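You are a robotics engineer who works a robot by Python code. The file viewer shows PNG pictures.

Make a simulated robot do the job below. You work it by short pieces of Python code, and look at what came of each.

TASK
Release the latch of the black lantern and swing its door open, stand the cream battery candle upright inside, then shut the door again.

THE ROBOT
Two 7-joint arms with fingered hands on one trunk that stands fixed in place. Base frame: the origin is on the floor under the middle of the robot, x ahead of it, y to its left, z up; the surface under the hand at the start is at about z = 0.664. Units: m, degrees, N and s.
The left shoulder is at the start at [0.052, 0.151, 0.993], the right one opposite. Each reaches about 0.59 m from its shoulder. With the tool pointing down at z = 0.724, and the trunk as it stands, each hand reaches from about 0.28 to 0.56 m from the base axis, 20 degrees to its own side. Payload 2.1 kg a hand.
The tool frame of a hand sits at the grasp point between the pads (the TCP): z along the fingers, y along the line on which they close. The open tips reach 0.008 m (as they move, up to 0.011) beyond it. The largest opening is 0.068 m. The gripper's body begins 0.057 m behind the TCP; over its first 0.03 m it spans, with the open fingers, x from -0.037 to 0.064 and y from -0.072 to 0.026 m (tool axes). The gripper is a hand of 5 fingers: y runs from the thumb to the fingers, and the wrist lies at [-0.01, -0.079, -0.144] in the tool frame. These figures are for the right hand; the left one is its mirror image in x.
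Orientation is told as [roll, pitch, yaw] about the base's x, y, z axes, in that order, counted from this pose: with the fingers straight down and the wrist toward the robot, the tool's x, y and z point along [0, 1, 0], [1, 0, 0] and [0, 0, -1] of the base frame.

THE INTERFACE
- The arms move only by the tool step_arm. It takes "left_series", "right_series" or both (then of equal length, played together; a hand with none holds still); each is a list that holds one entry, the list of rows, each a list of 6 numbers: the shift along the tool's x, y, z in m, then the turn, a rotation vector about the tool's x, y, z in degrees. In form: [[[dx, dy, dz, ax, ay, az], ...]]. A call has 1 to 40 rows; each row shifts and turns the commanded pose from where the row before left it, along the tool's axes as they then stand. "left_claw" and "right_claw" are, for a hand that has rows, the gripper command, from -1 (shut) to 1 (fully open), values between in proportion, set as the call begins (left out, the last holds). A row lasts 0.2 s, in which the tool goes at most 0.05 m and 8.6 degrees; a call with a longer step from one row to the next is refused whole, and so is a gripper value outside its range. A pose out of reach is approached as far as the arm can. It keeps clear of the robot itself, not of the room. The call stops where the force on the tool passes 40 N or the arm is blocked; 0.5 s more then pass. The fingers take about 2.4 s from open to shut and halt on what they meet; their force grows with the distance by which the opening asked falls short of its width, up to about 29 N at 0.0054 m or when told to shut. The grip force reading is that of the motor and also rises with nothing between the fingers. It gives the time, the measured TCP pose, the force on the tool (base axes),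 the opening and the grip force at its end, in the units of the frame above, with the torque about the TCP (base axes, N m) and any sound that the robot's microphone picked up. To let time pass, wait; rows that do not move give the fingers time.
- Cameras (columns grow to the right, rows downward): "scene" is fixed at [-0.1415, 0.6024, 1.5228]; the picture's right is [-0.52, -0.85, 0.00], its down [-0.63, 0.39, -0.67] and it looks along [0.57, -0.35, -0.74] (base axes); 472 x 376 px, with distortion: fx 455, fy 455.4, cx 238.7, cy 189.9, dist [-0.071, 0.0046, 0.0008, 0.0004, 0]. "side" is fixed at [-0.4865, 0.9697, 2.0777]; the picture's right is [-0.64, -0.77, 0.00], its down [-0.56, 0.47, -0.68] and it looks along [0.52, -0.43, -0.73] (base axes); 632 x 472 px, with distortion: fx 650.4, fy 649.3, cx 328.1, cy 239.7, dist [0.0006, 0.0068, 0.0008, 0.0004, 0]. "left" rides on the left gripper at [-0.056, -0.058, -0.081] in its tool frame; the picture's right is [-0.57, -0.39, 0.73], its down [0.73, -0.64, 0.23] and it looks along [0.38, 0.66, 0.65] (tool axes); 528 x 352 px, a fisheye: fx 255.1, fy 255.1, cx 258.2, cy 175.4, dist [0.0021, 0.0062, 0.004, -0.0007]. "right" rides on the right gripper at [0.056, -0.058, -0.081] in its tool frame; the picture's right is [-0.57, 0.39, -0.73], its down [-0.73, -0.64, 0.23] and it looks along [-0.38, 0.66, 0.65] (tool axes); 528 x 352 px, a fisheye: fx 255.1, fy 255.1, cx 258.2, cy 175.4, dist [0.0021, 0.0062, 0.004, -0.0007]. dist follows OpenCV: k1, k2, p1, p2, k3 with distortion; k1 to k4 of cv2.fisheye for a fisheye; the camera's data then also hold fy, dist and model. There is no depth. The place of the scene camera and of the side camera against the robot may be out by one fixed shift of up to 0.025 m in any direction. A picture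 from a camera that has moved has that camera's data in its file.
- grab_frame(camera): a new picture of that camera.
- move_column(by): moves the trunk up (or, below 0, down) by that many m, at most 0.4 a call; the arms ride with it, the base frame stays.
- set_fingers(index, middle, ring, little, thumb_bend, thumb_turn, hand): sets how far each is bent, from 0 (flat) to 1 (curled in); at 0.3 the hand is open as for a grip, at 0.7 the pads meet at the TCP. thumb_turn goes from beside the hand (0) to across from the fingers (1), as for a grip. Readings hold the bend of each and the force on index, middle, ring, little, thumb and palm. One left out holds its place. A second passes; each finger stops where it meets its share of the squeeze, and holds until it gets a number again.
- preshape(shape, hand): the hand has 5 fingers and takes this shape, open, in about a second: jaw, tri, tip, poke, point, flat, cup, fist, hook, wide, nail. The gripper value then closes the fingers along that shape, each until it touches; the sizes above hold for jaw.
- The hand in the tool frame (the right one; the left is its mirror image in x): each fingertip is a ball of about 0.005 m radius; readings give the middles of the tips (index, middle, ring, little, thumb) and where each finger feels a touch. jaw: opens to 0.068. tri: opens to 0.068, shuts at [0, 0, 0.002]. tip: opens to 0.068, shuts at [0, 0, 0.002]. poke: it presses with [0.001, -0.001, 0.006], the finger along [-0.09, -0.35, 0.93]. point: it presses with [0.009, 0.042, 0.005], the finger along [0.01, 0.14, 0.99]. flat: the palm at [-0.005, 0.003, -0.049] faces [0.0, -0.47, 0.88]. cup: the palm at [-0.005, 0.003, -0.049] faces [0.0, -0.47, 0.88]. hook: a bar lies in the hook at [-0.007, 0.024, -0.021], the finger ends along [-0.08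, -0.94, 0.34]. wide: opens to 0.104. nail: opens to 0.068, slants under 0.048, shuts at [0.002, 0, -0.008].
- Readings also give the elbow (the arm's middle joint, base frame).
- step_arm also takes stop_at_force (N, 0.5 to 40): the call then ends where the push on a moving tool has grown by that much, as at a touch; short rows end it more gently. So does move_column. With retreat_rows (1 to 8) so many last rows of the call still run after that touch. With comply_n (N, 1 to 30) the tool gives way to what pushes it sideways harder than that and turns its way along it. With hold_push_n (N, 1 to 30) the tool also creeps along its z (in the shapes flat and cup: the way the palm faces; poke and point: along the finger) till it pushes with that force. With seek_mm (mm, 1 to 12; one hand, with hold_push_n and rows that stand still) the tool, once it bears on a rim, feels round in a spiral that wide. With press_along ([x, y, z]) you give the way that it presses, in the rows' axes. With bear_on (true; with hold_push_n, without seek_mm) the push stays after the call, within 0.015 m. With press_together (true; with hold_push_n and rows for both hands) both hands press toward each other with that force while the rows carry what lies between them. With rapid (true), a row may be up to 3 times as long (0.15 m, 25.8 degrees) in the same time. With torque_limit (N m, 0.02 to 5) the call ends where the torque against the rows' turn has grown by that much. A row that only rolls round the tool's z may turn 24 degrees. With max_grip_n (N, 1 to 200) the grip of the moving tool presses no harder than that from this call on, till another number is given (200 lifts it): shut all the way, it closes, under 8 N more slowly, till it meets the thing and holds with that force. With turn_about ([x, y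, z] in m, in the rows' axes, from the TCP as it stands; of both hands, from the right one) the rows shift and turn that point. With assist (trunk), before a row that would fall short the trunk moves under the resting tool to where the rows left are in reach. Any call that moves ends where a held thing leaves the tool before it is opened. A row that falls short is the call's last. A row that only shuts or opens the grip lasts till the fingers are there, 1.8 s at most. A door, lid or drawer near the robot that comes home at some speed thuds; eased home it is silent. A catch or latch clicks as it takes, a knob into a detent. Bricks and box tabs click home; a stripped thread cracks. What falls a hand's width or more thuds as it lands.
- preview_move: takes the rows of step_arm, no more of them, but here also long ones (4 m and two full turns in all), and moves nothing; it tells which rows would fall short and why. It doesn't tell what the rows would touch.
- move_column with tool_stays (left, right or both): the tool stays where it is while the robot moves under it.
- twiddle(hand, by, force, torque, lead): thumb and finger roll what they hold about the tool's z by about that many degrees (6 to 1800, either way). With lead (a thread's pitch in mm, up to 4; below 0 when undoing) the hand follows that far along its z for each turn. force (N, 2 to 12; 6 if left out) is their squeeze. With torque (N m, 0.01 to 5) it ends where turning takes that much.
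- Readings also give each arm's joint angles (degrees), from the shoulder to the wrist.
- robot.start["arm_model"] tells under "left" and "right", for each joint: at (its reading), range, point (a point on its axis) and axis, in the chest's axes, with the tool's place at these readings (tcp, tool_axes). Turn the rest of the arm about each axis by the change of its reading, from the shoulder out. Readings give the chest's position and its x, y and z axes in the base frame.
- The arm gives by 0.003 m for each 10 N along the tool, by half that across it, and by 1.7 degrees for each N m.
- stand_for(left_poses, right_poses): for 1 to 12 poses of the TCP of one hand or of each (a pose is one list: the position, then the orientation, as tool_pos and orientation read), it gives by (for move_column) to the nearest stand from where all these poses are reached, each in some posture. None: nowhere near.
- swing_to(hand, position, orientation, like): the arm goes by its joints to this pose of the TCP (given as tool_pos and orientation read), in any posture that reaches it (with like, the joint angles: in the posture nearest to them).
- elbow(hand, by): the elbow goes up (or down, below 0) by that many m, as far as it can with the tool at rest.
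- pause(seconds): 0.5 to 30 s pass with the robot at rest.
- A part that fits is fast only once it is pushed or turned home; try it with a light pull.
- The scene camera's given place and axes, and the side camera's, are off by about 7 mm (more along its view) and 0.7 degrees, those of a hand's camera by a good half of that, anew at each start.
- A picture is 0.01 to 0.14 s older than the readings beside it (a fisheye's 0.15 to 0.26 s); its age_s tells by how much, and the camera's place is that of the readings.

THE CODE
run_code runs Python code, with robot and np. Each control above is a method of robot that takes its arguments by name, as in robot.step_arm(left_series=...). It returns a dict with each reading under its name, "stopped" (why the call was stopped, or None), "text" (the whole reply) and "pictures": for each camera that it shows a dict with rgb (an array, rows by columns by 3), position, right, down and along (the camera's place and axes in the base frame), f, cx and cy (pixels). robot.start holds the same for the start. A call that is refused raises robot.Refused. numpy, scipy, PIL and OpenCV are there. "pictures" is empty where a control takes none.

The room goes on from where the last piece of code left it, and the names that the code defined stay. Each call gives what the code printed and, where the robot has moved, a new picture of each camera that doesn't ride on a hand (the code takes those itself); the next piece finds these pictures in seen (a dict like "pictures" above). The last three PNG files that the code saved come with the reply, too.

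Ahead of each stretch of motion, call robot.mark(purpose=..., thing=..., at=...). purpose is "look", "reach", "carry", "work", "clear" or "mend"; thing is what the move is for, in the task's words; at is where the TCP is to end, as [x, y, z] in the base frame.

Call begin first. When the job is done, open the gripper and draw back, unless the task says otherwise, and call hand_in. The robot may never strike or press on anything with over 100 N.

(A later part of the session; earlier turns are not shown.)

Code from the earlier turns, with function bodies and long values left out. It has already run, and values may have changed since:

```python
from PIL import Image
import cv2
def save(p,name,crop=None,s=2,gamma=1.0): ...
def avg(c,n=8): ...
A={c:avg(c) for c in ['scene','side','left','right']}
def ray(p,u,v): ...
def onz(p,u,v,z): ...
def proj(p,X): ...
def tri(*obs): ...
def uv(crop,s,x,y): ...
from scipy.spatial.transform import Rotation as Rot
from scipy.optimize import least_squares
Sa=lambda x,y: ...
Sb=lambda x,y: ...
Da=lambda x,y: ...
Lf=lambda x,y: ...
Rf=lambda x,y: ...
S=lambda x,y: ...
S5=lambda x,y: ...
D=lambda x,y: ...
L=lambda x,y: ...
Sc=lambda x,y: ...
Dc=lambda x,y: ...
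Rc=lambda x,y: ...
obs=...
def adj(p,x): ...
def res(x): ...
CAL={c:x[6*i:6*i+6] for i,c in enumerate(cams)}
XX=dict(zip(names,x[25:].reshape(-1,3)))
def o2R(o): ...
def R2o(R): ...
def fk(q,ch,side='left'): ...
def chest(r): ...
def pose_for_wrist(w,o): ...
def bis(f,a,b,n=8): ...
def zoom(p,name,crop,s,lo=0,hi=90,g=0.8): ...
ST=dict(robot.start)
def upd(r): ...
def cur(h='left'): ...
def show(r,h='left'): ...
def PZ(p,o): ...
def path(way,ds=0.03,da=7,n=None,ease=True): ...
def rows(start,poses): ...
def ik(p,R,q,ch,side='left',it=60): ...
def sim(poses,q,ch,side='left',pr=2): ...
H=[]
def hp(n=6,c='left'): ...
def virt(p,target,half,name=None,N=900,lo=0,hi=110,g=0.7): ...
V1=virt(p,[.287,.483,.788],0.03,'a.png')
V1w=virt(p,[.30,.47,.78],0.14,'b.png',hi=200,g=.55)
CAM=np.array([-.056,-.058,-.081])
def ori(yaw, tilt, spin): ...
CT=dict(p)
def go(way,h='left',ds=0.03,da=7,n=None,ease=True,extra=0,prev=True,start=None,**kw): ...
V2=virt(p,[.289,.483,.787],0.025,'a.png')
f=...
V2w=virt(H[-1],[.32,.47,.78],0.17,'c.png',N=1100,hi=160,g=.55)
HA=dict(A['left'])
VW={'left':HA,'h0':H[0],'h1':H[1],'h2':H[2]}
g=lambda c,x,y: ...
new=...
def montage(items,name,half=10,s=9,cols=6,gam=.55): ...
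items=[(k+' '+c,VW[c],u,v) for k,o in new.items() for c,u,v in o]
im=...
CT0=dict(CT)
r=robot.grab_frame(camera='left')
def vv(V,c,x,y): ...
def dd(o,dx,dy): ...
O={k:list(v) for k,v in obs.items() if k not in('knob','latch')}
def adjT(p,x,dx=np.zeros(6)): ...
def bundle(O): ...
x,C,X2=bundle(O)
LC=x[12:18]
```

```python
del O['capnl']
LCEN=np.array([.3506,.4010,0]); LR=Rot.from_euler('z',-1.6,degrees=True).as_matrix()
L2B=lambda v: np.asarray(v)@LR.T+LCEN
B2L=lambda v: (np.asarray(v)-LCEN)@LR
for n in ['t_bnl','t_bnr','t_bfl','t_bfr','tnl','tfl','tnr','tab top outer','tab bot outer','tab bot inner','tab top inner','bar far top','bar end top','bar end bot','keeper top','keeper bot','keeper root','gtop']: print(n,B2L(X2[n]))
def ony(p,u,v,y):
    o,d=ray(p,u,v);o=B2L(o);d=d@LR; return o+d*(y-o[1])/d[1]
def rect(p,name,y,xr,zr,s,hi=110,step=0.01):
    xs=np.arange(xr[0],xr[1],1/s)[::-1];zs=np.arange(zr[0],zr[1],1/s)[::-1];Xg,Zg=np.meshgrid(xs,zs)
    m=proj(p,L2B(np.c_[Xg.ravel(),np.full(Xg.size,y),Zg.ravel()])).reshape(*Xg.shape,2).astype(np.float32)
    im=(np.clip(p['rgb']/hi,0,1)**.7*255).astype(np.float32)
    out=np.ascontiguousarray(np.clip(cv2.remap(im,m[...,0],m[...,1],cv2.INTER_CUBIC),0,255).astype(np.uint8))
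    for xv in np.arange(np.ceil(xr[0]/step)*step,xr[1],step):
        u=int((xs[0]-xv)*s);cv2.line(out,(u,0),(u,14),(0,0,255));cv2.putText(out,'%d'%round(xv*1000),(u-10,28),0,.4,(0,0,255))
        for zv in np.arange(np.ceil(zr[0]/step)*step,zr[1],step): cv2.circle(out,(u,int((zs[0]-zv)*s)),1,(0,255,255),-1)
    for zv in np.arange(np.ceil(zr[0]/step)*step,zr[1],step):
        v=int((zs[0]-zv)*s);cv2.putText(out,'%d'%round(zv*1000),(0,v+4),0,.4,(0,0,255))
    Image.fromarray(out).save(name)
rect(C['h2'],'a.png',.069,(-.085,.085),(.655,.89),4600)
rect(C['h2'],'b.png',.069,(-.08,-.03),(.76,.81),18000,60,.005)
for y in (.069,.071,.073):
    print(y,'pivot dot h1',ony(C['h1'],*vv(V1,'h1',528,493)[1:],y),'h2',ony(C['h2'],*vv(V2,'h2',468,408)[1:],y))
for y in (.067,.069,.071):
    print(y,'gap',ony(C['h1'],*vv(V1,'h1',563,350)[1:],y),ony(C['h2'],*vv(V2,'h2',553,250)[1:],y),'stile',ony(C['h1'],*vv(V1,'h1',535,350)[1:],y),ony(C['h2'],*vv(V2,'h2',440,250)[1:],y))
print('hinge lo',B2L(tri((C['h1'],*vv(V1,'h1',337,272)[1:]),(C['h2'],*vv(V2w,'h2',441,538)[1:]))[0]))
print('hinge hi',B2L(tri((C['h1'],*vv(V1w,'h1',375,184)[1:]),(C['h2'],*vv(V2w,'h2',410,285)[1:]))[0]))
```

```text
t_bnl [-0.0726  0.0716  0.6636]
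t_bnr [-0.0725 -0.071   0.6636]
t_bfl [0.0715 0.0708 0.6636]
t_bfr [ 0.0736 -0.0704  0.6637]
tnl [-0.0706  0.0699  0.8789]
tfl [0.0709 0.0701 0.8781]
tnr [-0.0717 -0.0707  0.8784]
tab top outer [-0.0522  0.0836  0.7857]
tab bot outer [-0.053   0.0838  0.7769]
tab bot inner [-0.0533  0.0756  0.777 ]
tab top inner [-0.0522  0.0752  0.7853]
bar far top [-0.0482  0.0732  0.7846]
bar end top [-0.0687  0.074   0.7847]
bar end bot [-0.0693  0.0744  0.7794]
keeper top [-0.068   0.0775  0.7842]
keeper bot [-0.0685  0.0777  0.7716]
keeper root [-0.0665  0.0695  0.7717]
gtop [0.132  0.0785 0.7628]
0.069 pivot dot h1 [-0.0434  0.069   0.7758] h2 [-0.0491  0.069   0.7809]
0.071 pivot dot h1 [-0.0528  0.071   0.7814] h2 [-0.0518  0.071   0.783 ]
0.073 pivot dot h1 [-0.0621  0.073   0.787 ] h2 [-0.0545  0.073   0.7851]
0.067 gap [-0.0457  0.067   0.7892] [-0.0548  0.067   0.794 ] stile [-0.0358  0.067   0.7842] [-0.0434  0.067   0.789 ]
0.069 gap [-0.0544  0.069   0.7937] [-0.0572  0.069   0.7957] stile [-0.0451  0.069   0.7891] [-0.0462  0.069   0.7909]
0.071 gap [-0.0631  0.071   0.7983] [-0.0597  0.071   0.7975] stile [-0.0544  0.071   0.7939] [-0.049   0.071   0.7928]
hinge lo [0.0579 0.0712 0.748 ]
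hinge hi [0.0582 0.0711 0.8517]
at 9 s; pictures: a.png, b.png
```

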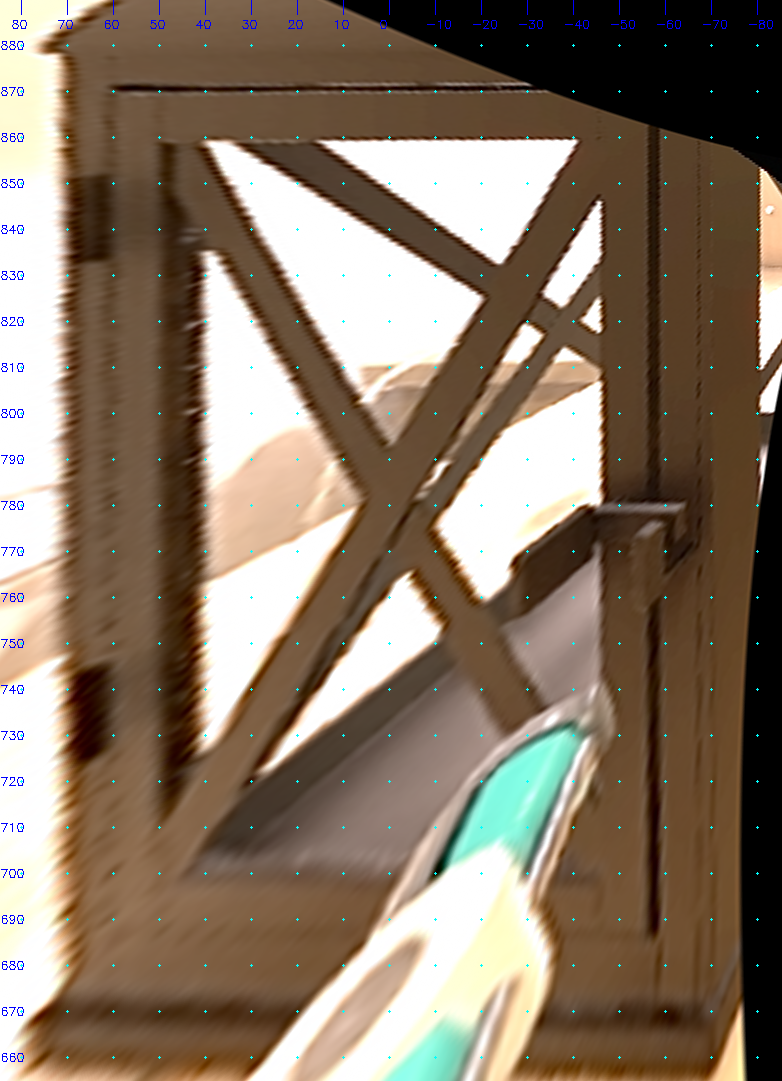

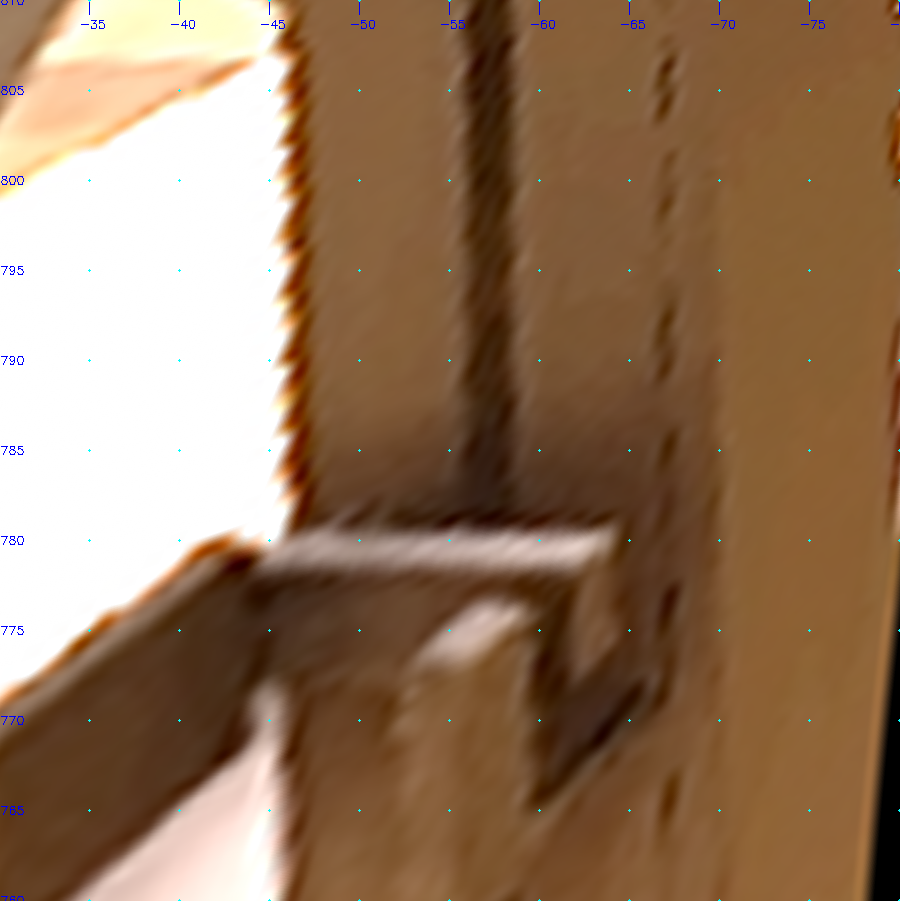

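```python
TAB=np.array([-.052,.0795,.7815]); HINGE=np.array([.059,.071,0])
Rz=lambda a: Rot.from_euler('z',a,degrees=True).as_matrix()
def Rp(tau,r,yaw=0):
    t,r=np.radians([tau,r]); y=np.array([np.sin(t),0,np.cos(t)]); z=np.cos(r)*np.array([np.cos(t),0,-np.sin(t)])-np.sin(r)*np.array([0,1,0])
    return LR@Rz(yaw)@np.c_[np.cross(y,z),y,z]
def door(v,a): return L2B(HINGE+(np.asarray(v)-HINGE)@Rz(-a).T)
G=TAB+[0,.002,0]; TIP=np.array([0,0,.001])
def pin(g,R): return (g-R@TIP,R)
way=[cur(),pin(L2B(G+[-.004,.016,0]),Rp(3,15)),pin(L2B(G),Rp(3,18))]
ch=chest(ST); q=sim(path(way),ST['left_joint angles'],ch)
ps=path([pin(L2B(G),Rp(3,18)),pin(L2B(G),Rp(53,18))]); q=sim(ps,q,ch)
ps2=[pin(door(G,a),Rp(53,18-a*.5)) for a in (3,6,9,12,15)]; sim(ps2,q,ch)
print(robot.preview_move(left_series=[rows(cur(),path(way)+ps+ps2)])['text'])
CTc=adj(CT,LC); CTc['position']=np.array([-.055,-.0572,-.081])+LC[:3]
def tips_overlay(p,name,crop=(140,130,350,340),s=5,tips=None):
    im=cv2.resize((255*(p['rgb']/255.)**.5).astype(np.uint8)[crop[1]:crop[3],crop[0]:crop[2]],None,fx=s,fy=s,interpolation=cv2.INTER_CUBIC)
    for t in tips or ST['left_fingertips']:
        u,v=proj(CTc,t)[0]; rr=255*.005/np.linalg.norm(t-CTc['position'])
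        cv2.circle(im,(int((u-crop[0]+.5)*s),int((v-crop[1]+.5)*s)),int(rr*s),(255,0,0),1)
    Image.fromarray(im).save(name)
tips_overlay(H[0],'b.png')
```

```text
0 [0.285 0.539 0.777] [-81.  14.  59.] q [115. 107. -71.  48. 136. -66.  33.] e0.0000 el [0.052 0.367 0.759] wr [0.124 0.551 0.809] d0.404
2 [0.285 0.539 0.778] [-79.  -2.  61.] q [124. 112. -80.  58. 140. -54.  19.] e0.0000 el [0.035 0.363 0.744] wr [0.121 0.54  0.794] d0.391
4 [0.285 0.537 0.779] [-76. -20.  62.] q [135. 117. -87.  67. 141. -45.   1.] e0.0000 el [0.025 0.358 0.724] wr [0.121 0.529 0.777] d0.379
6 [0.286 0.534 0.78 ] [-72. -38.  64.] q [149. 120. -94.  71. 142. -40. -20.] e0.0000 el [0.027 0.353 0.698] wr [0.124 0.521 0.758] d0.371
8 [0.288 0.53  0.781] [-69. -55.  64.] q [ 164.  123. -100.   71.  144.  -43.  -42.] e0.0000 el [0.041 0.349 0.674] wr [0.129 0.52  0.739] d0.371
10 [0.289 0.524 0.781] [-65. -70.  60.] q [ 170.  123. -104.   68.  153.  -49.  -65.] e0.0000 el [0.052 0.349 0.667] wr [0.135 0.525 0.724] d0.377
12 [0.292 0.516 0.781] [-55. -81.  49.] q [ 170.  120. -109.   61.  164.  -58.  -82.] e0.0081 el [0.059 0.353 0.675] wr [0.142 0.534 0.713] d0.388
14 [0.295 0.506 0.782] [-24. -87.  12.] q [ 170.  115. -114.   51.  164.  -70.  -87.] e0.0467 el [0.068 0.359 0.686] wr [0.145 0.546 0.705] d0.401
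16 [0.3   0.484 0.782] [-18. -87.  -2.] q [ 170.  115. -117.   52.  164.  -75.  -84.] e0.0619 el [0.069 0.359 0.686] wr [0.153 0.543 0.701] d0.399
0 [0.3   0.484 0.782] [-18. -84.  -2.] q [ 170.  115. -115.   54.  164.  -73.  -82.] e0.0402 el [0.069 0.36  0.688] wr [0.155 0.542 0.712] d0.398
2 [0.3   0.484 0.782] [-18. -71.  -2.] q [ 162.  112. -105.   56.  159.  -71.  -72.] e0.0000 el [0.065 0.363 0.704] wr [0.15  0.542 0.749] d0.395
4 [0.3   0.484 0.782] [-18. -59.  -2.] q [152. 108. -94.  55. 149. -73. -61.] e0.0000 el [0.063 0.367 0.724] wr [0.146 0.542 0.783] d0.395
6 [0.3   0.484 0.782] [-18. -46.  -2.] q [143. 103. -83.  52. 136. -79. -51.] e0.0000 el [0.072 0.37  0.743] wr [0.15  0.542 0.817] d0.400
8 [0.3   0.484 0.782] [-18. -37.  -2.] q [140.  98. -74.  47. 124. -86. -44.] e0.0000 el [0.087 0.371 0.758] wr [0.158 0.542 0.841] d0.405
0 [0.301 0.49  0.782] [-17. -37.  -2.] q [140.  97. -73.  45. 122. -86. -46.] e0.0000 el [0.09  0.371 0.76 ] wr [0.158 0.544 0.842] d0.408
2 [0.304 0.501 0.782] [-13. -37.  -2.] q [141.  94. -71.  40. 118. -87. -49.] e0.0000 el [0.099 0.371 0.766] wr [0.159 0.549 0.844] d0.412
4 [0.308 0.512 0.782] [-10. -37.  -2.] q [142.  91. -69.  34. 113. -87. -53.] e0.0000 el [0.108 0.37  0.774] wr [0.161 0.552 0.846] d0.417
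left hand would fall short: row 14, 15, 16, 17, 18 (row 14: joint 1, 5 at its end (1 is at the shoulder); short by 0.005 m and 5.0 degrees; another posture of the arm reaches the last pose; with assist the robot looks for a place from which the rows are in reach)
left fingertips at the last pose, as now bent (base frame): [[0.34, 0.507, 0.803], [0.343, 0.517, 0.801], [0.343, 0.529, 0.802], [0.335, 0.541, 0.81], [0.279, 0.513, 0.757]]
at 9 s; pictures: scene, side, b.png
```

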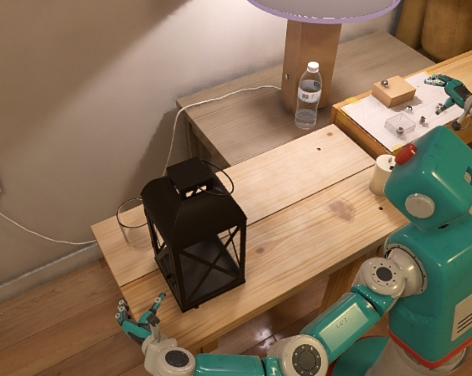

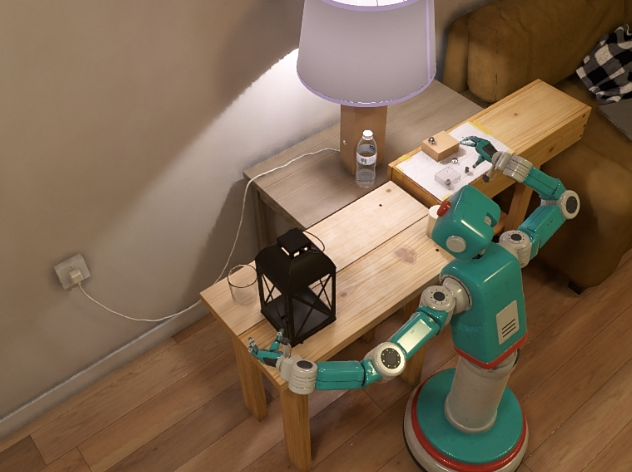

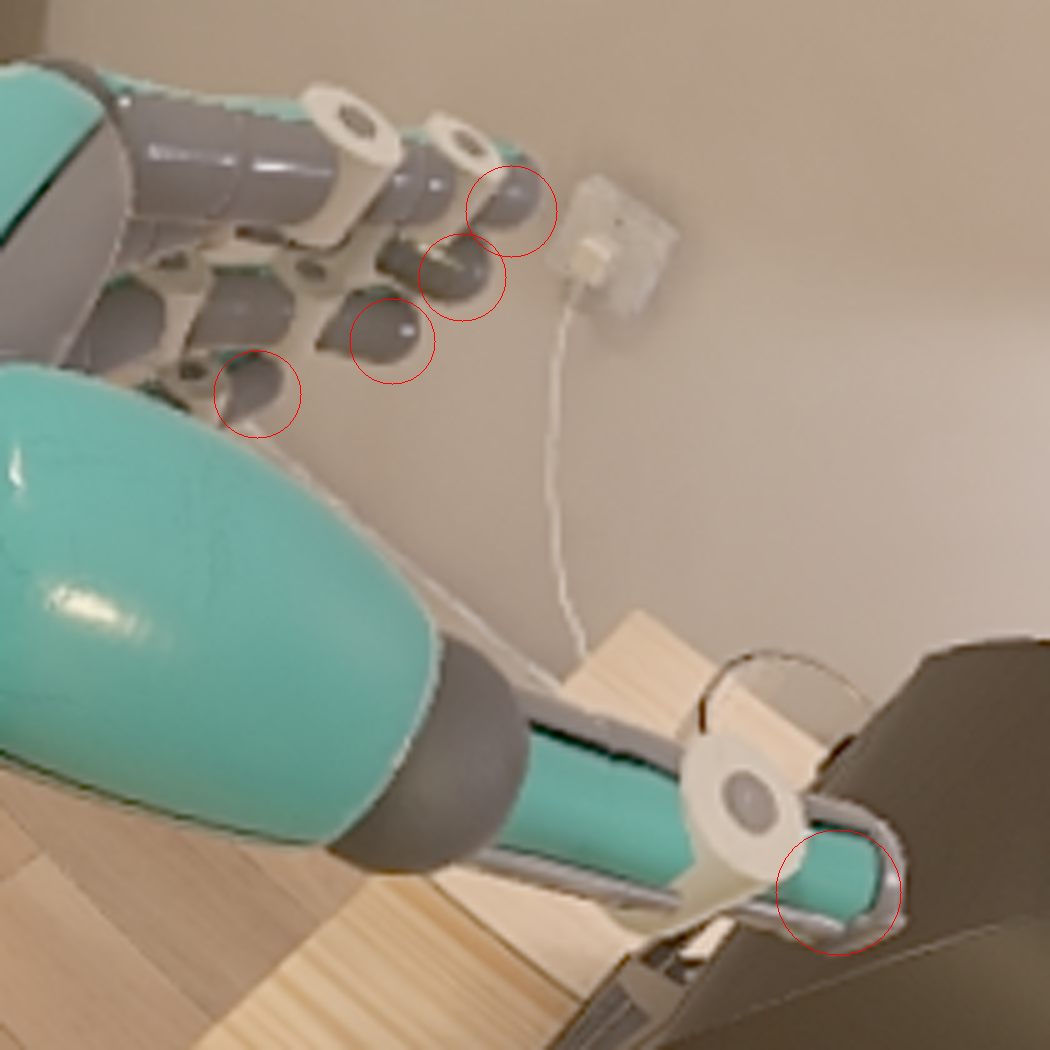

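```python
pre=pin(L2B(G+[-.003,.014,0]),Rp(16,15))
ps=path([cur(),pre,pin(L2B(G),Rp(16,15))])+path([pin(L2B(G),Rp(16,15)),pin(L2B(G),Rp(62,15))])+[pin(door(G,a),Rp(62,15-a*.55)) for a in (3,6,9,12,14)]
t=robot.preview_move(left_series=[rows(cur(),ps)])['text'];print(t)
if 'every row' in t:
    robot.mark(purpose='reach',thing='latch of the black lantern',at=L2B(G).tolist())
    show(robot.preshape(shape='tip',hand='left'))
    go([pre],left_claw=-0.3)
    p=hp(16); save(p,'l.png',None,2,0.55); tips_overlay(p,'b.png')
```

```text
every row is in reach
left fingertips at the last pose, as now bent (base frame): [[0.343, 0.505, 0.798], [0.345, 0.516, 0.797], [0.344, 0.527, 0.798], [0.338, 0.539, 0.807], [0.275, 0.511, 0.762]]
t 10.3 stopped None
   left_tool_pos: [0.2846, 0.5394, 0.7769]
   left_orientation: [-81.4, 17.6, 58.7]
   left_contact_force: [0.6, -0.8, -0.1]
   left_ft_torque: [0.02, -0.02, 0.02]
   left_width: 0.0657
   left_finger_force: 0.0
   left_shape: tip
   left_bend: [0.3, 0.91, 0.91, 0.92, 0.33, 0.97]
   left_finger forces: [0.0, 0.0, 0.0, 0.0, 0.1, 0.0]
   left_fingertips: [[-0.0001, 0.038, 0.002], [0.006, -0.002, -0.0298], [0.0162, -0.0049, -0.0318], [0.0237, -0.006, -0.0351], [0.0001, -0.0391, 0.0009]]
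   left_joint angles: [113.1, 106.3, -68.2, 46.1, 134.7, -68.5, 36.2]
   left_elbow: [0.0555, 0.367, 0.7614]
   trunk travel left (down, up): [0.001, 0.904]
   chest position: [0.0793, 0.0021, 0.7599]
   chest axes: [[0.9395, -0.0003, -0.3427], [0.0, 1.0, -0.0009], [0.3427, 0.0009, 0.9395]]
t 14.0 stopped None
   left_tool_pos: [0.2994, 0.4976, 0.7804]
   left_orientation: [-15.4, -74.1, -1.4]
   left_contact_force: [0.3, -0.5, -0.2]
   left_ft_torque: [0.02, -0.01, -0.01]
   left_width: 0.0215
   left_finger_force: 0.0
   left_shape: tip
   left_bend: [0.55, 0.93, 0.95, 0.96, 0.57, 1.0]
   left_finger forces: [0.0, 0.1, 0.1, 0.0, 0.1, 0.0]
   left_fingertips: [[0.0003, 0.0169, 0.0029], [0.0051, -0.0019, -0.0323], [0.017, -0.0048, -0.0371], [0.0239, -0.0054, -0.0409], [-0.0005, -0.0166, 0.0017]]
   left_joint angles: [169.0, 111.1, -106.8, 50.5, 157.3, -73.3, -74.3]
   left_elbow: [0.0728, 0.3634, 0.7021]
   left joints allow a turn about the tool's z of: [0.0, -180.0]
   trunk travel left (down, up): [0.001, 0.904]
   chest position: [0.0794, 0.0021, 0.76]
   chest axes: [[0.9395, -0.0003, -0.3427], [0.0, 1.0, -0.0009], [0.3427, 0.0008, 0.9395]]
at 14 s; pictures: scene, side, l.png, b.png
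```

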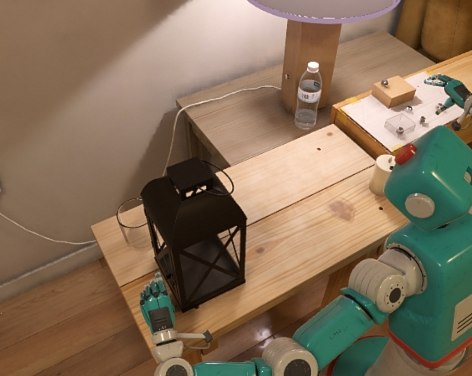

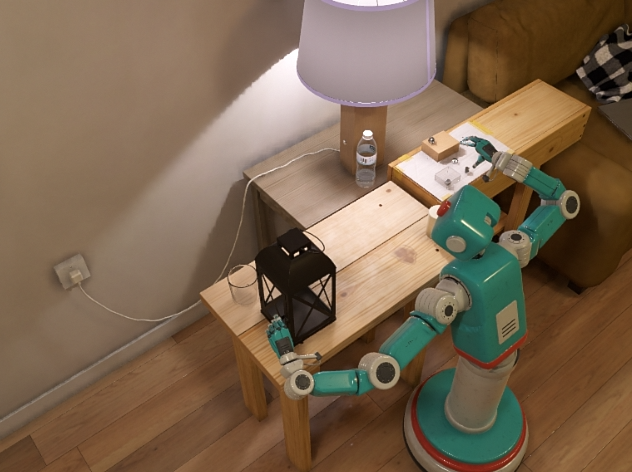

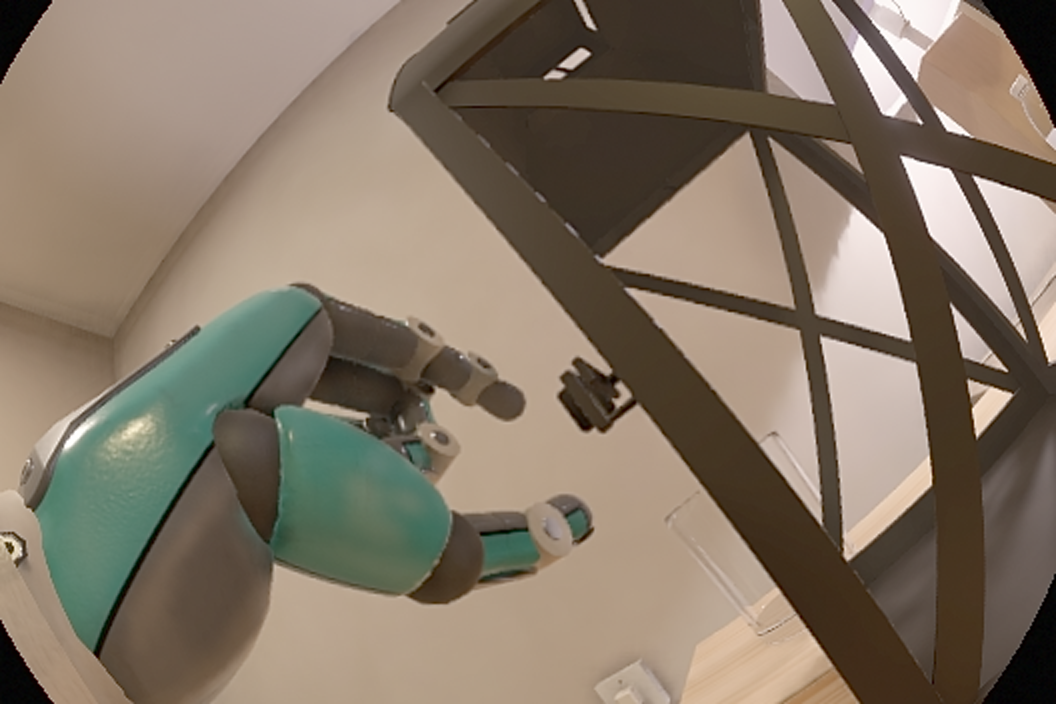

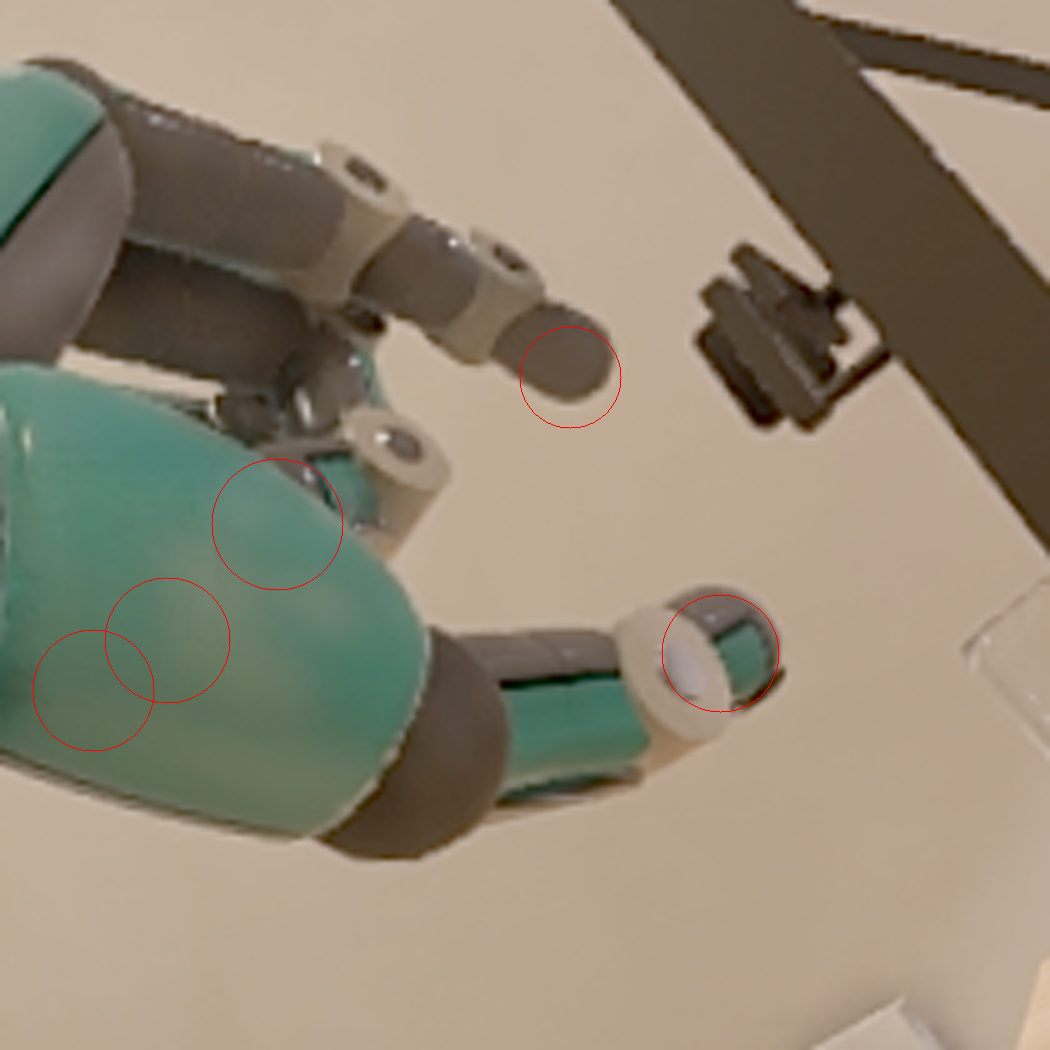

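```python
VW['h3']=H[-1]
b5=lambda x,y:('h3',*uv((140,130),5,x,y))
O['tab top outer'].append(b5(694,339)); O['keeper top'].append(b5(710,284)); O['keeper bot'].append(b5(809,420)); O['bar end top'].append(b5(738,249)); O['keeper root'].append(b5(887,352))
O['tnl'].append(g('h3',389,108))
O['pivot']=[vv(V1,'h1',528,493),b5(838,296)]
O['hingelo']=[vv(V1,'h1',337,272),vv(V2w,'h2',441,538)]
TIPOBS=[([0.0003,0.0169,0.0029],b5(563,352)),([-0.0005,-0.0166,0.0017],b5(720,646)),([-0.0036,0.0379,0.0021],b5(498,187)),([0.0071,0.0392,0.0031],b5(451,262)),([0.0176,0.0387,-0.0003],b5(380,323)),([0.0001,-0.0391,0.0009],b5(845,868))]
def bundle(O):
    nm=list(O); hv=list(VW); k0=25+6*len(hv)
    CTn=dict(CT); CTn['position']=np.array([-.055,-.0575,-.081])
    def cs(x):
        C={c:adj(A[c],x[6*i:6*i+6]) for i,c in ((0,'scene'),(1,'side'),(3,'right'))}
        for j,c in enumerate(hv): C[c]=adjT(VW[c],x[12:18],x[25+6*j:31+6*j])
        return C
    x0=np.r_[x[:25],np.zeros(6*len(hv))]
    C0=cs(x0); X0=[X2[n] if n in X2 else tri(*[(C0[c],u,v) for c,u,v in O[n]])[0] for n in nm]
    byc={c:[(i,u,v) for i,n in enumerate(nm) for cc,u,v in O[n] if cc==c] for c in C0}
    def res(x):
        C=cs(x); Xa=x[k0:].reshape(-1,3); X=dict(zip(nm,Xa)); r=[]
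        for i in range(4): r+=list(x[6*i:6*i+3]/(0.015 if i<2 else 0.003))+list(x[6*i+3:6*i+6]/np.radians(.5 if i<2 else .3))
        for j in range(len(hv)): r+=list(x[25+6*j:28+6*j]/.0008)+list(x[28+6*j:31+6*j]/np.radians(.1))
        r.append((x[24]-.664)/.002)
        r+=list(((proj(adj(CTn,x[12:18]),[t for t,_ in TIPOBS])-[o[1:] for _,o in TIPOBS])/1.5).ravel())
        for c,l in byc.items():
            if l: l=np.array(l); r+=list(((proj(C[c],Xa[l[:,0].astype(int)])-l[:,1:])/.5).ravel())
        for n in nm:
            if n[:2]=='t_': r.append((X[n][2]-x[24])/.0005)
        r+=list((X['lthumb']-[.2256-.0391,.3006,.997])/.002)+list((X['rthumb']-[.4153-.0392,.0028,.971])/.002)
        for a,b in(('tnr','t_bnr'),('tnl','t_bnl'),('tfl','t_bfl'),('tfr','t_bfr')):
            r+=list((X[a][:2]-X[b][:2])/.0015); r.append((X[a][2]-X['tnr'][2])/.001)
        return np.array(r)
    s=least_squares(res,np.r_[x0,np.ravel(X0)],loss='soft_l1',max_nfev=60); xs=s.x
    return xs,cs(xs),dict(zip(nm,xs[k0:].reshape(-1,3))),adj(CTn,xs[12:18])
x,C,X2,CTc=bundle(O); LC=x[12:18]
print(x[:24].reshape(4,6)*[1,1,1,57.3,57.3,57.3],x[24]);print(x[25:55].reshape(-1,6)*[1,1,1,57.3,57.3,57.3])
for n in list(O)[:8]+list(O)[-13:]: print(n,B2L(X2[n]),[(c,np.round(proj(C[c],X2[n])[0]-[u,v],1).tolist()) for c,u,v in O[n]])
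print(proj(CTc,[t for t,_ in TIPOBS])-[o[1:] for _,o in TIPOBS])
p=H[-1];print(p['tcp'][1].T@(p['position']-p['tcp'][0]), pre[0]-p['tcp'][0])
```

```text
[[ 0.0116 -0.0006 -0.0271 -0.2822  0.4241  0.0525]
 [-0.0027  0.0141 -0.013   0.3153  0.0143  0.0887]
 [-0.0008 -0.0005  0.0041 -0.0995 -0.1599  0.3194]
 [ 0.0033 -0.0008  0.001  -0.0194 -0.1219  0.1127]] 0.663547436422051
[[-0.     -0.0004  0.0002  0.0011 -0.011  -0.0345]
 [ 0.0002  0.0004 -0.      0.0203 -0.0369  0.0736]
 [-0.0002  0.0001  0.0018  0.0207 -0.0346 -0.0186]
 [-0.0003  0.0001 -0.0007 -0.0014  0.0457 -0.005 ]
 [ 0.0006 -0.0007  0.0002 -0.0305  0.0224 -0.0147]]
t_bnl [-0.0724  0.0713  0.6635] [('scene', [0.1, 0.3]), ('side', [-0.3, 0.2]), ('h1', [0.3, 0.0]), ('h2', [0.1, -0.1])]
t_bnr [-0.0728 -0.0705  0.6636] [('scene', [-0.1, -0.1]), ('side', [0.1, 0.8]), ('left', [-0.1, -0.2])]
t_bfl [0.071  0.0702 0.6636] [('scene', [0.7, 0.5]), ('side', [-0.4, -0.4])]
t_bfr [ 0.0726 -0.0701  0.6636] [('left', [0.4, 0.1])]
tnr [-0.0721 -0.0701  0.8775] [('scene', [-0.3, 0.4]), ('side', [-0.1, -0.0]), ('left', [0.4, -0.1])]
tnl [-0.0711  0.0696  0.8777] [('scene', [0.2, 0.5]), ('side', [-0.2, 0.6]), ('h1', [0.2, -0.1]), ('h3', [0.0, 0.3])]
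tfl [0.0706 0.0695 0.8767] [('scene', [0.2, -0.1]), ('side', [-0.8, 0.3]), ('h1', [-0.0, 0.3]), ('h2', [0.3, -0.3])]
tfr [ 0.071  -0.0708  0.8764] [('left', [-0.4, -0.1])]
tab top outer [-0.0531  0.0834  0.7857] [('h1', [-0.1, -0.2]), ('h2', [0.6, 0.5]), ('h3', [-0.0, 0.6])]
tab bot outer [-0.0529  0.0834  0.7762] [('h1', [0.2, -0.1]), ('h2', [-0.2, 0.0])]
tab bot inner [-0.0531  0.0752  0.7762] [('h1', [0.4, -0.2]), ('h2', [-0.3, 0.1])]
tab top inner [-0.0521  0.0748  0.7844] [('h1', [-0.1, 0.1]), ('h2', [0.1, -0.0])]
bar far top [-0.0481  0.0728  0.7837] [('h1', [0.4, -0.2]), ('h2', [-0.3, 0.1])]
bar end top [-0.0682  0.0734  0.7836] [('h1', [0.2, 0.1]), ('h2', [-0.0, -0.1]), ('h3', [-0.1, 0.0])]
bar end bot [-0.069   0.074   0.7785] [('h1', [-0.5, 0.2]), ('h2', [0.4, -0.1])]
keeper top [-0.0675  0.0769  0.7832] [('h1', [-0.0, 0.2]), ('h2', [0.2, -0.1]), ('h3', [-0.1, 0.1])]
keeper bot [-0.0677  0.0769  0.7702] [('h1', [-0.0, 0.4]), ('h2', [-0.0, -0.3]), ('h3', [-0.0, -0.1])]
keeper root [-0.0664  0.0695  0.7708] [('h1', [-0.1, -0.3]), ('h2', [-1.0, -0.1]), ('h3', [0.2, -0.5])]
tabc [-0.053   0.0794  0.7808] [('h1', [-0.1, -0.2]), ('h2', [-0.1, 0.2]), ('scene', [0.3, -0.7]), ('side', [-0.0, -0.0])]
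pivot [-0.0529  0.0709  0.7806] [('h1', [-0.5, -0.1]), ('h3', [0.1, -0.2])]
hingelo [0.0573 0.0708 0.7474] [('h1', [-0.1, 0.1]), ('h2', [0.1, -0.0])]
[[ 0.3378  1.3438]
 [-0.7457 -1.8299]
 [ 1.3723  1.053 ]
 [ 0.9569 -0.3618]
 [ 0.9621  0.3511]
 [-1.5005  2.3743]]
[-0.0536 -0.0586 -0.0827] [-0.002   0.0007  0.0014]
at 14 s; pictures: none, as the robot has not moved
```

```python
def camR(p): return np.c_[p['right'],p['down'],p['along']]
def tool_from_cam(pc):
    R=camR(pc)@camR(CTc).T; R=Rot.from_matrix(R).as_matrix(); return pc['position']-R@CTc['position'],R
TAB=np.array([-.0518,.079,.7806]); G=np.array([-.0518,.0812,.7806]); TIP=np.array([0,0,.0015]); HINGE=np.array([.0585,.0708,0])
T=tool_from_cam(C['h3']); print(T[0],R2o(T[1]),cur()[0],pre[0])
CMD=pin(L2B(G),Rp(17,15))
go([CMD],start=T,ds=.005,stop_at_force=3)
p=hp(12); tips_overlay(p,'b.png'); print(CMD[0],tool_from_cam(adjT(p,LC))[0])
```

```text
[0.2987 0.4987 0.7795] [-16.2994 -73.9553  -0.6403] [0.2994 0.4976 0.7804] [0.2974 0.4983 0.7818]
t 15.1 stopped None
   left_tool_pos: [0.2994, 0.4841, 0.7823]
   left_orientation: [-14.3, -73.1, -2.1]
   left_contact_force: [-0.2, 0.7, 0.7]
   left_ft_torque: [0.03, -0.02, 0.01]
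   left_width: 0.0215
   left_finger_force: 0.0
   left_shape: tip
   left_bend: [0.55, 0.93, 0.95, 0.96, 0.57, 1.0]
   left_finger forces: [0.0, 0.0, 0.0, 0.1, 0.0, 0.1]
   left_fingertips: [[0.0003, 0.0169, 0.0029], [0.0051, -0.0019, -0.0323], [0.017, -0.0048, -0.0371], [0.0239, -0.0054, -0.0409], [-0.0005, -0.0166, 0.0017]]
   left_joint angles: [165.9, 115.6, -103.4, 62.0, 154.5, -67.1, -70.8]
   left_elbow: [0.0615, 0.3561, 0.6885]
   left joints allow a turn about the tool's z of: [20.0, -190.0]
   trunk travel left (down, up): [0.001, 0.904]
   chest position: [0.0793, 0.002, 0.76]
   chest axes: [[0.9395, -0.0003, -0.3426], [0.0, 1.0, -0.0008], [0.3426, 0.0007, 0.9395]]
[0.2997 0.484  0.781 ] [0.3004 0.4843 0.781 ]
at 15 s; pictures: scene, side, b.png
```

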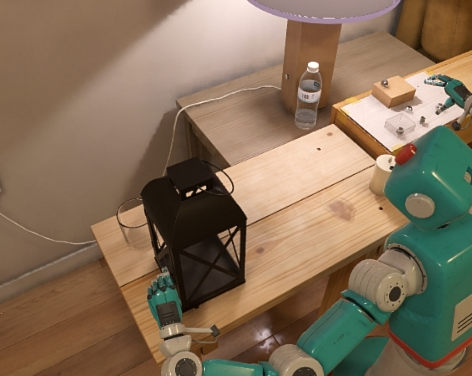

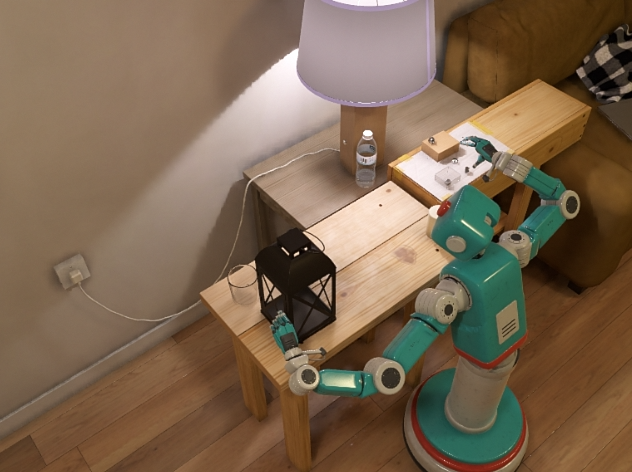

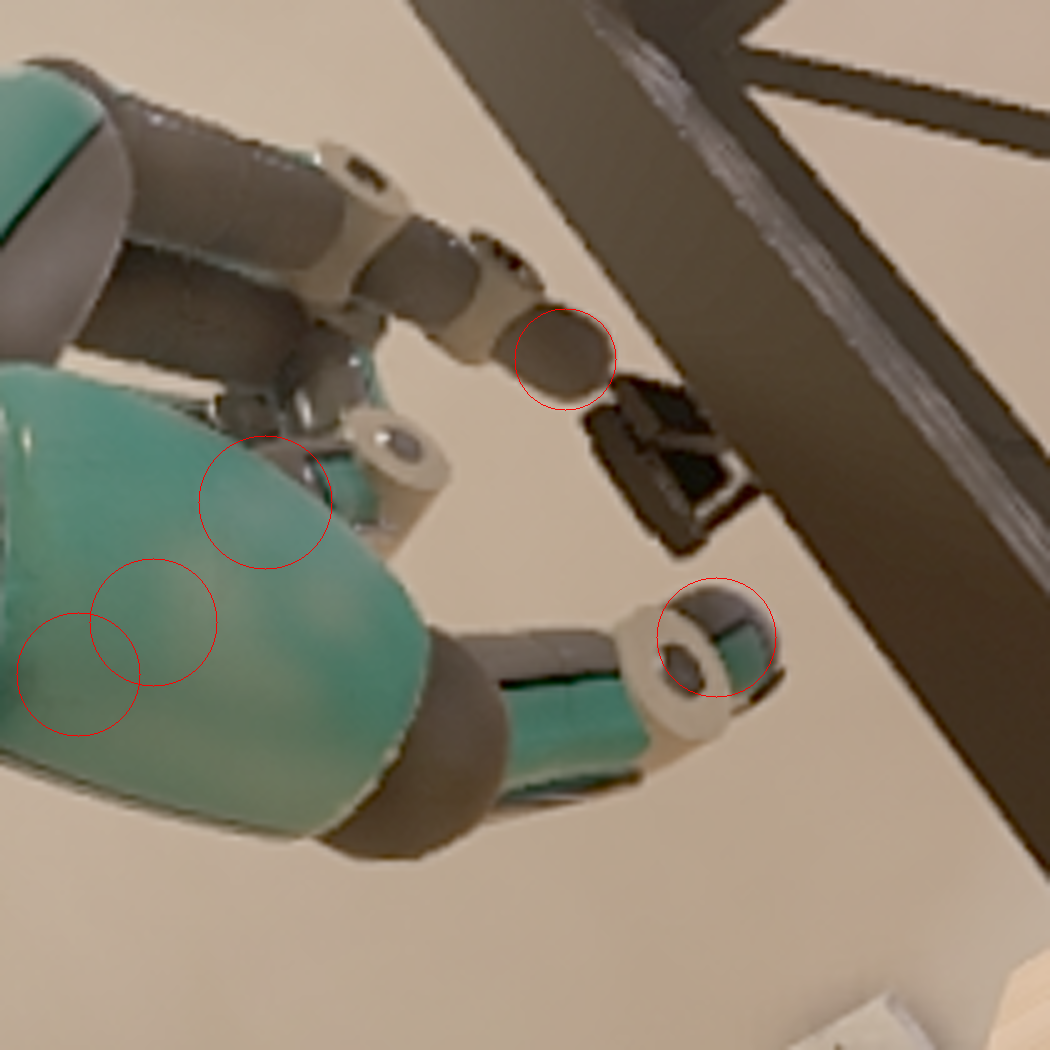

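```python
import itertools
def boxedges(lo,hi):
    cs=np.array(list(itertools.product(*zip(lo,hi)))); return [(cs[i],cs[j]) for i in range(8) for j in range(i) if bin(i^j).count('1')==1]
PIV=np.array([-.0518,0,.7806])
def latch_edges(th=0,a=0):
    Ry=Rot.from_euler('y',th,degrees=True).as_matrix(); T=lambda v: door(PIV+Ry@(v-PIV),a)
    E=[(T(u),T(v),(0,255,0)) for u,v in boxedges([-.0531,.0748,.776],[-.0505,.0834,.7852])]
    E+=[(T(u),T(v),(255,255,0)) for u,v in boxedges([-.0684,.0726,.7778],[-.048,.0746,.7835])]
    E+=[(L2B(u),L2B(v),(0,128,255)) for u,v in boxedges([-.0676,.0758,.7702],[-.064,.078,.7832])]
    E+=[(L2B([-.0697,.069,.67]),L2B([-.0697,.069,.877]),(255,0,255))]
    E+=[(door(u,a),door(v,a),(255,0,0)) for u,v in boxedges([-.057,.069,.687],[.057,.069,.869])]
    return E
def overlay(p,E,name,crop=(140,130,350,340),s=5,gam=.5):
    im=np.ascontiguousarray(cv2.resize((255*(p['rgb']/255.)**gam).astype(np.uint8)[crop[1]:crop[3],crop[0]:crop[2]],None,fx=s,fy=s,interpolation=cv2.INTER_CUBIC))
    for u,v,c in E:
        q=(proj(p,np.linspace(u,v,12))-crop[:2]+.5)*s
        cv2.polylines(im,[np.clip(q,-1e5,1e5).astype(np.int32)],False,c,1)
    Image.fromarray(im).save(name)
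pc=adjT(H[-1],LC)
overlay(pc,latch_edges(),'a.png',(230,180,320,280),10,.4); overlay(pc,[],'b.png',(230,180,320,280),10,.35)
```

```text
at 15 s; pictures: a.png, b.png
```

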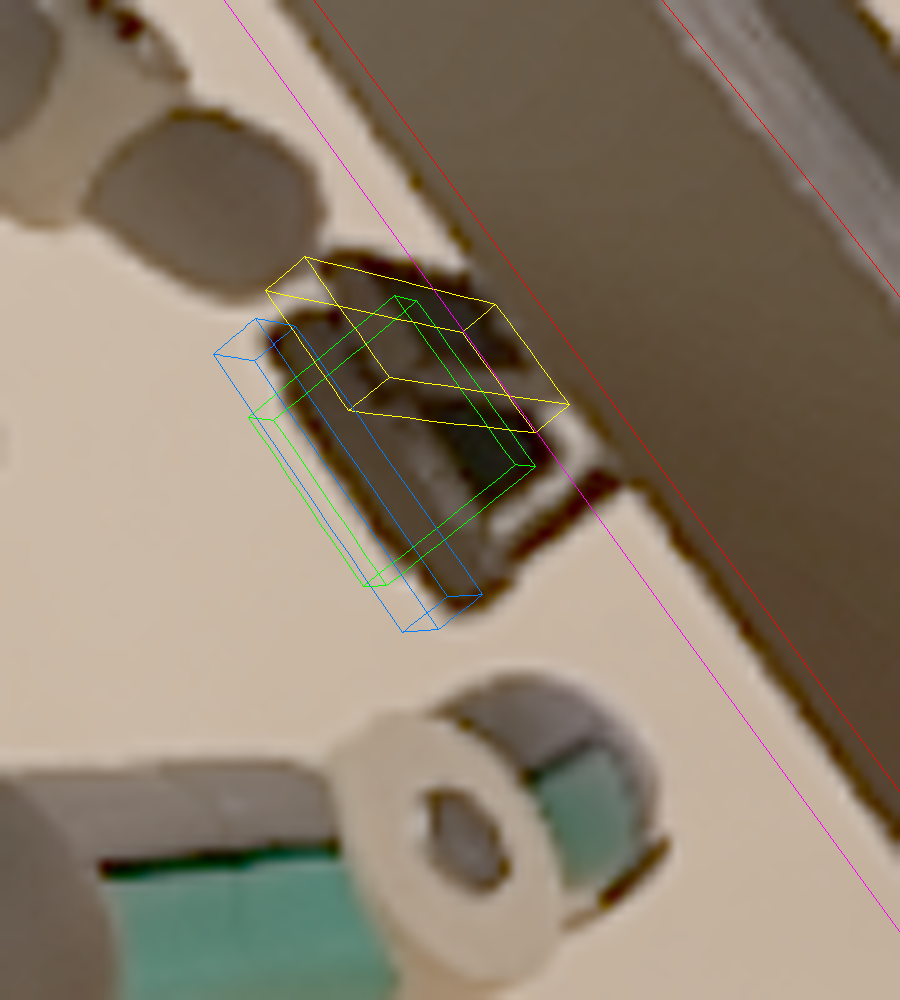

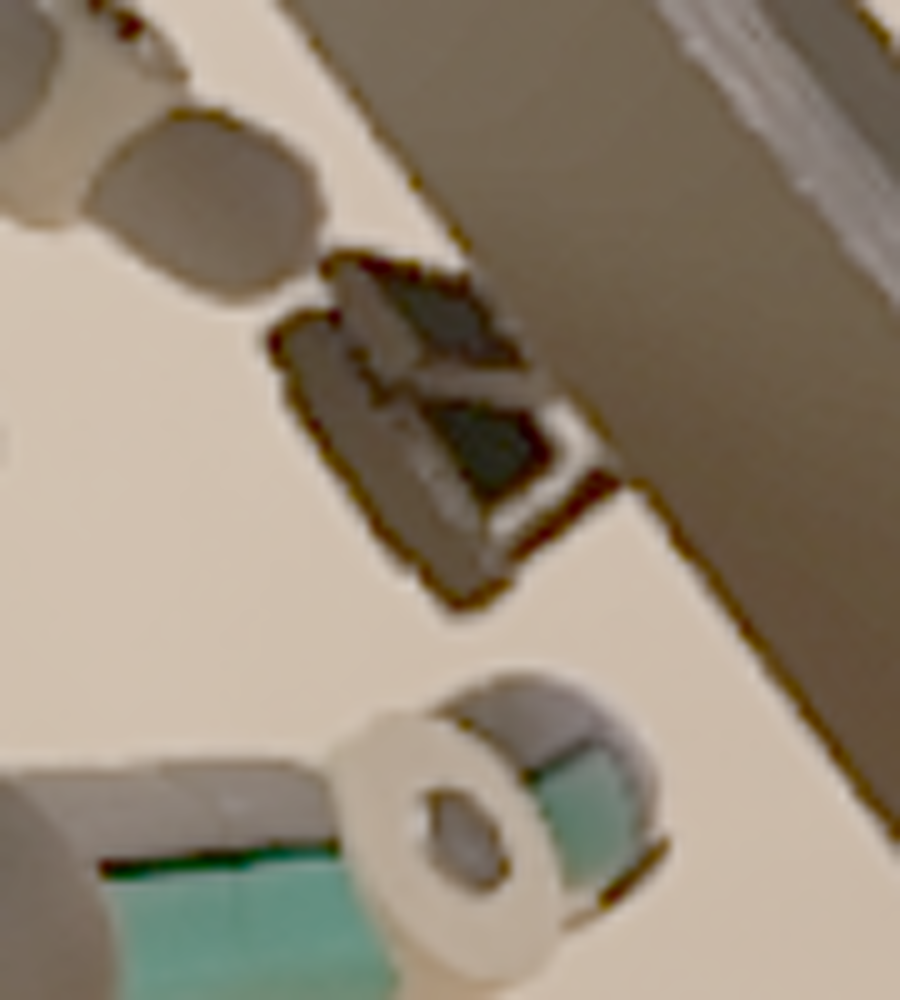

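```python
def fixpose(p,pts):
    X=np.array([a for a,_ in pts]);U=np.array([b for _,b in pts])
    fn=lambda d: np.r_[((proj(adjT(p,LC,d),X)-U)/.6).ravel(),d[:3]/.0015,d[3:]/np.radians(.15)]
    s=least_squares(fn,np.zeros(6),x_scale=1e-3); print('fix',s.x[:3],np.degrees(s.x[3:]),'res',np.round(s.fun[:-6]*.6,1)); return adjT(p,LC,s.x)
c10=lambda x,y: uv((230,180),10,x,y)
pc=fixpose(H[-1],[(X2['keeper top'],c10(281,328)),(X2['keeper bot'],c10(468,600)),(X2['bar end top'],c10(334,256)),(X2['keeper root'],c10(628,478))])
T=tool_from_cam(pc); print(B2L(T[0]+T[1]@TIP),G,R2o(T[1]))
go([(CMD[0],T[1])],start=T,n=1,extra=1,left_claw=-0.58)
p=hp(12); overlay(adjT(p,LC),latch_edges(),'a.png',(230,180,320,280),10,.4)
```

```text
fix [-0.0006  0.0014  0.0006] [-0.0302 -0.0153  0.0208] res [-0.1 -0.1  0.1  0.6 -0.1  0.5 -0.1 -1. ]
[-0.0518  0.0829  0.7812] [-0.0518  0.0812  0.7806] [-14.9419 -73.0211  -1.3977]
t 16.2 stopped stopped in row 2 (left hand): the held thing left the tool; the commanded pose is now the measured one
   left_tool_pos: [0.3004, 0.4815, 0.7821]
   left_orientation: [-14.2, -73.1, -2.2]
   left_contact_force: [-0.4, -0.6, -0.1]
   left_ft_torque: [0.03, -0.01, 0.01]
   left_width: 0.0164
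   left_finger_force: 0.1
   left_shape: tip
   left_bend: [0.64, 0.93, 0.95, 0.97, 0.61, 1.0]
   left_finger forces: [0.0, 0.0, 0.1, 0.1, 0.0, 0.1]
   left_fingertips: [[-0.0015, 0.0099, 0.0032], [0.0062, -0.002, -0.031], [0.0165, -0.0054, -0.0364], [0.0239, -0.0054, -0.0409], [-0.0002, -0.0109, 0.001]]
   left_joint angles: [165.8, 116.3, -103.5, 63.4, 154.4, -66.4, -70.6]
   left_elbow: [0.0587, 0.3595, 0.6872]
   left joints allow a turn about the tool's z of: [20.0, -190.0]
   trunk travel left (down, up): [0.001, 0.904]
   chest position: [0.0794, 0.002, 0.76]
   chest axes: [[0.9395, -0.0002, -0.3426], [0.0, 1.0, -0.0008], [0.3426, 0.0008, 0.9395]]
   stopped in row 2 (left hand): the held thing left the tool; the commanded pose is now the measured one
at 16 s; pictures: scene, side, a.png
```

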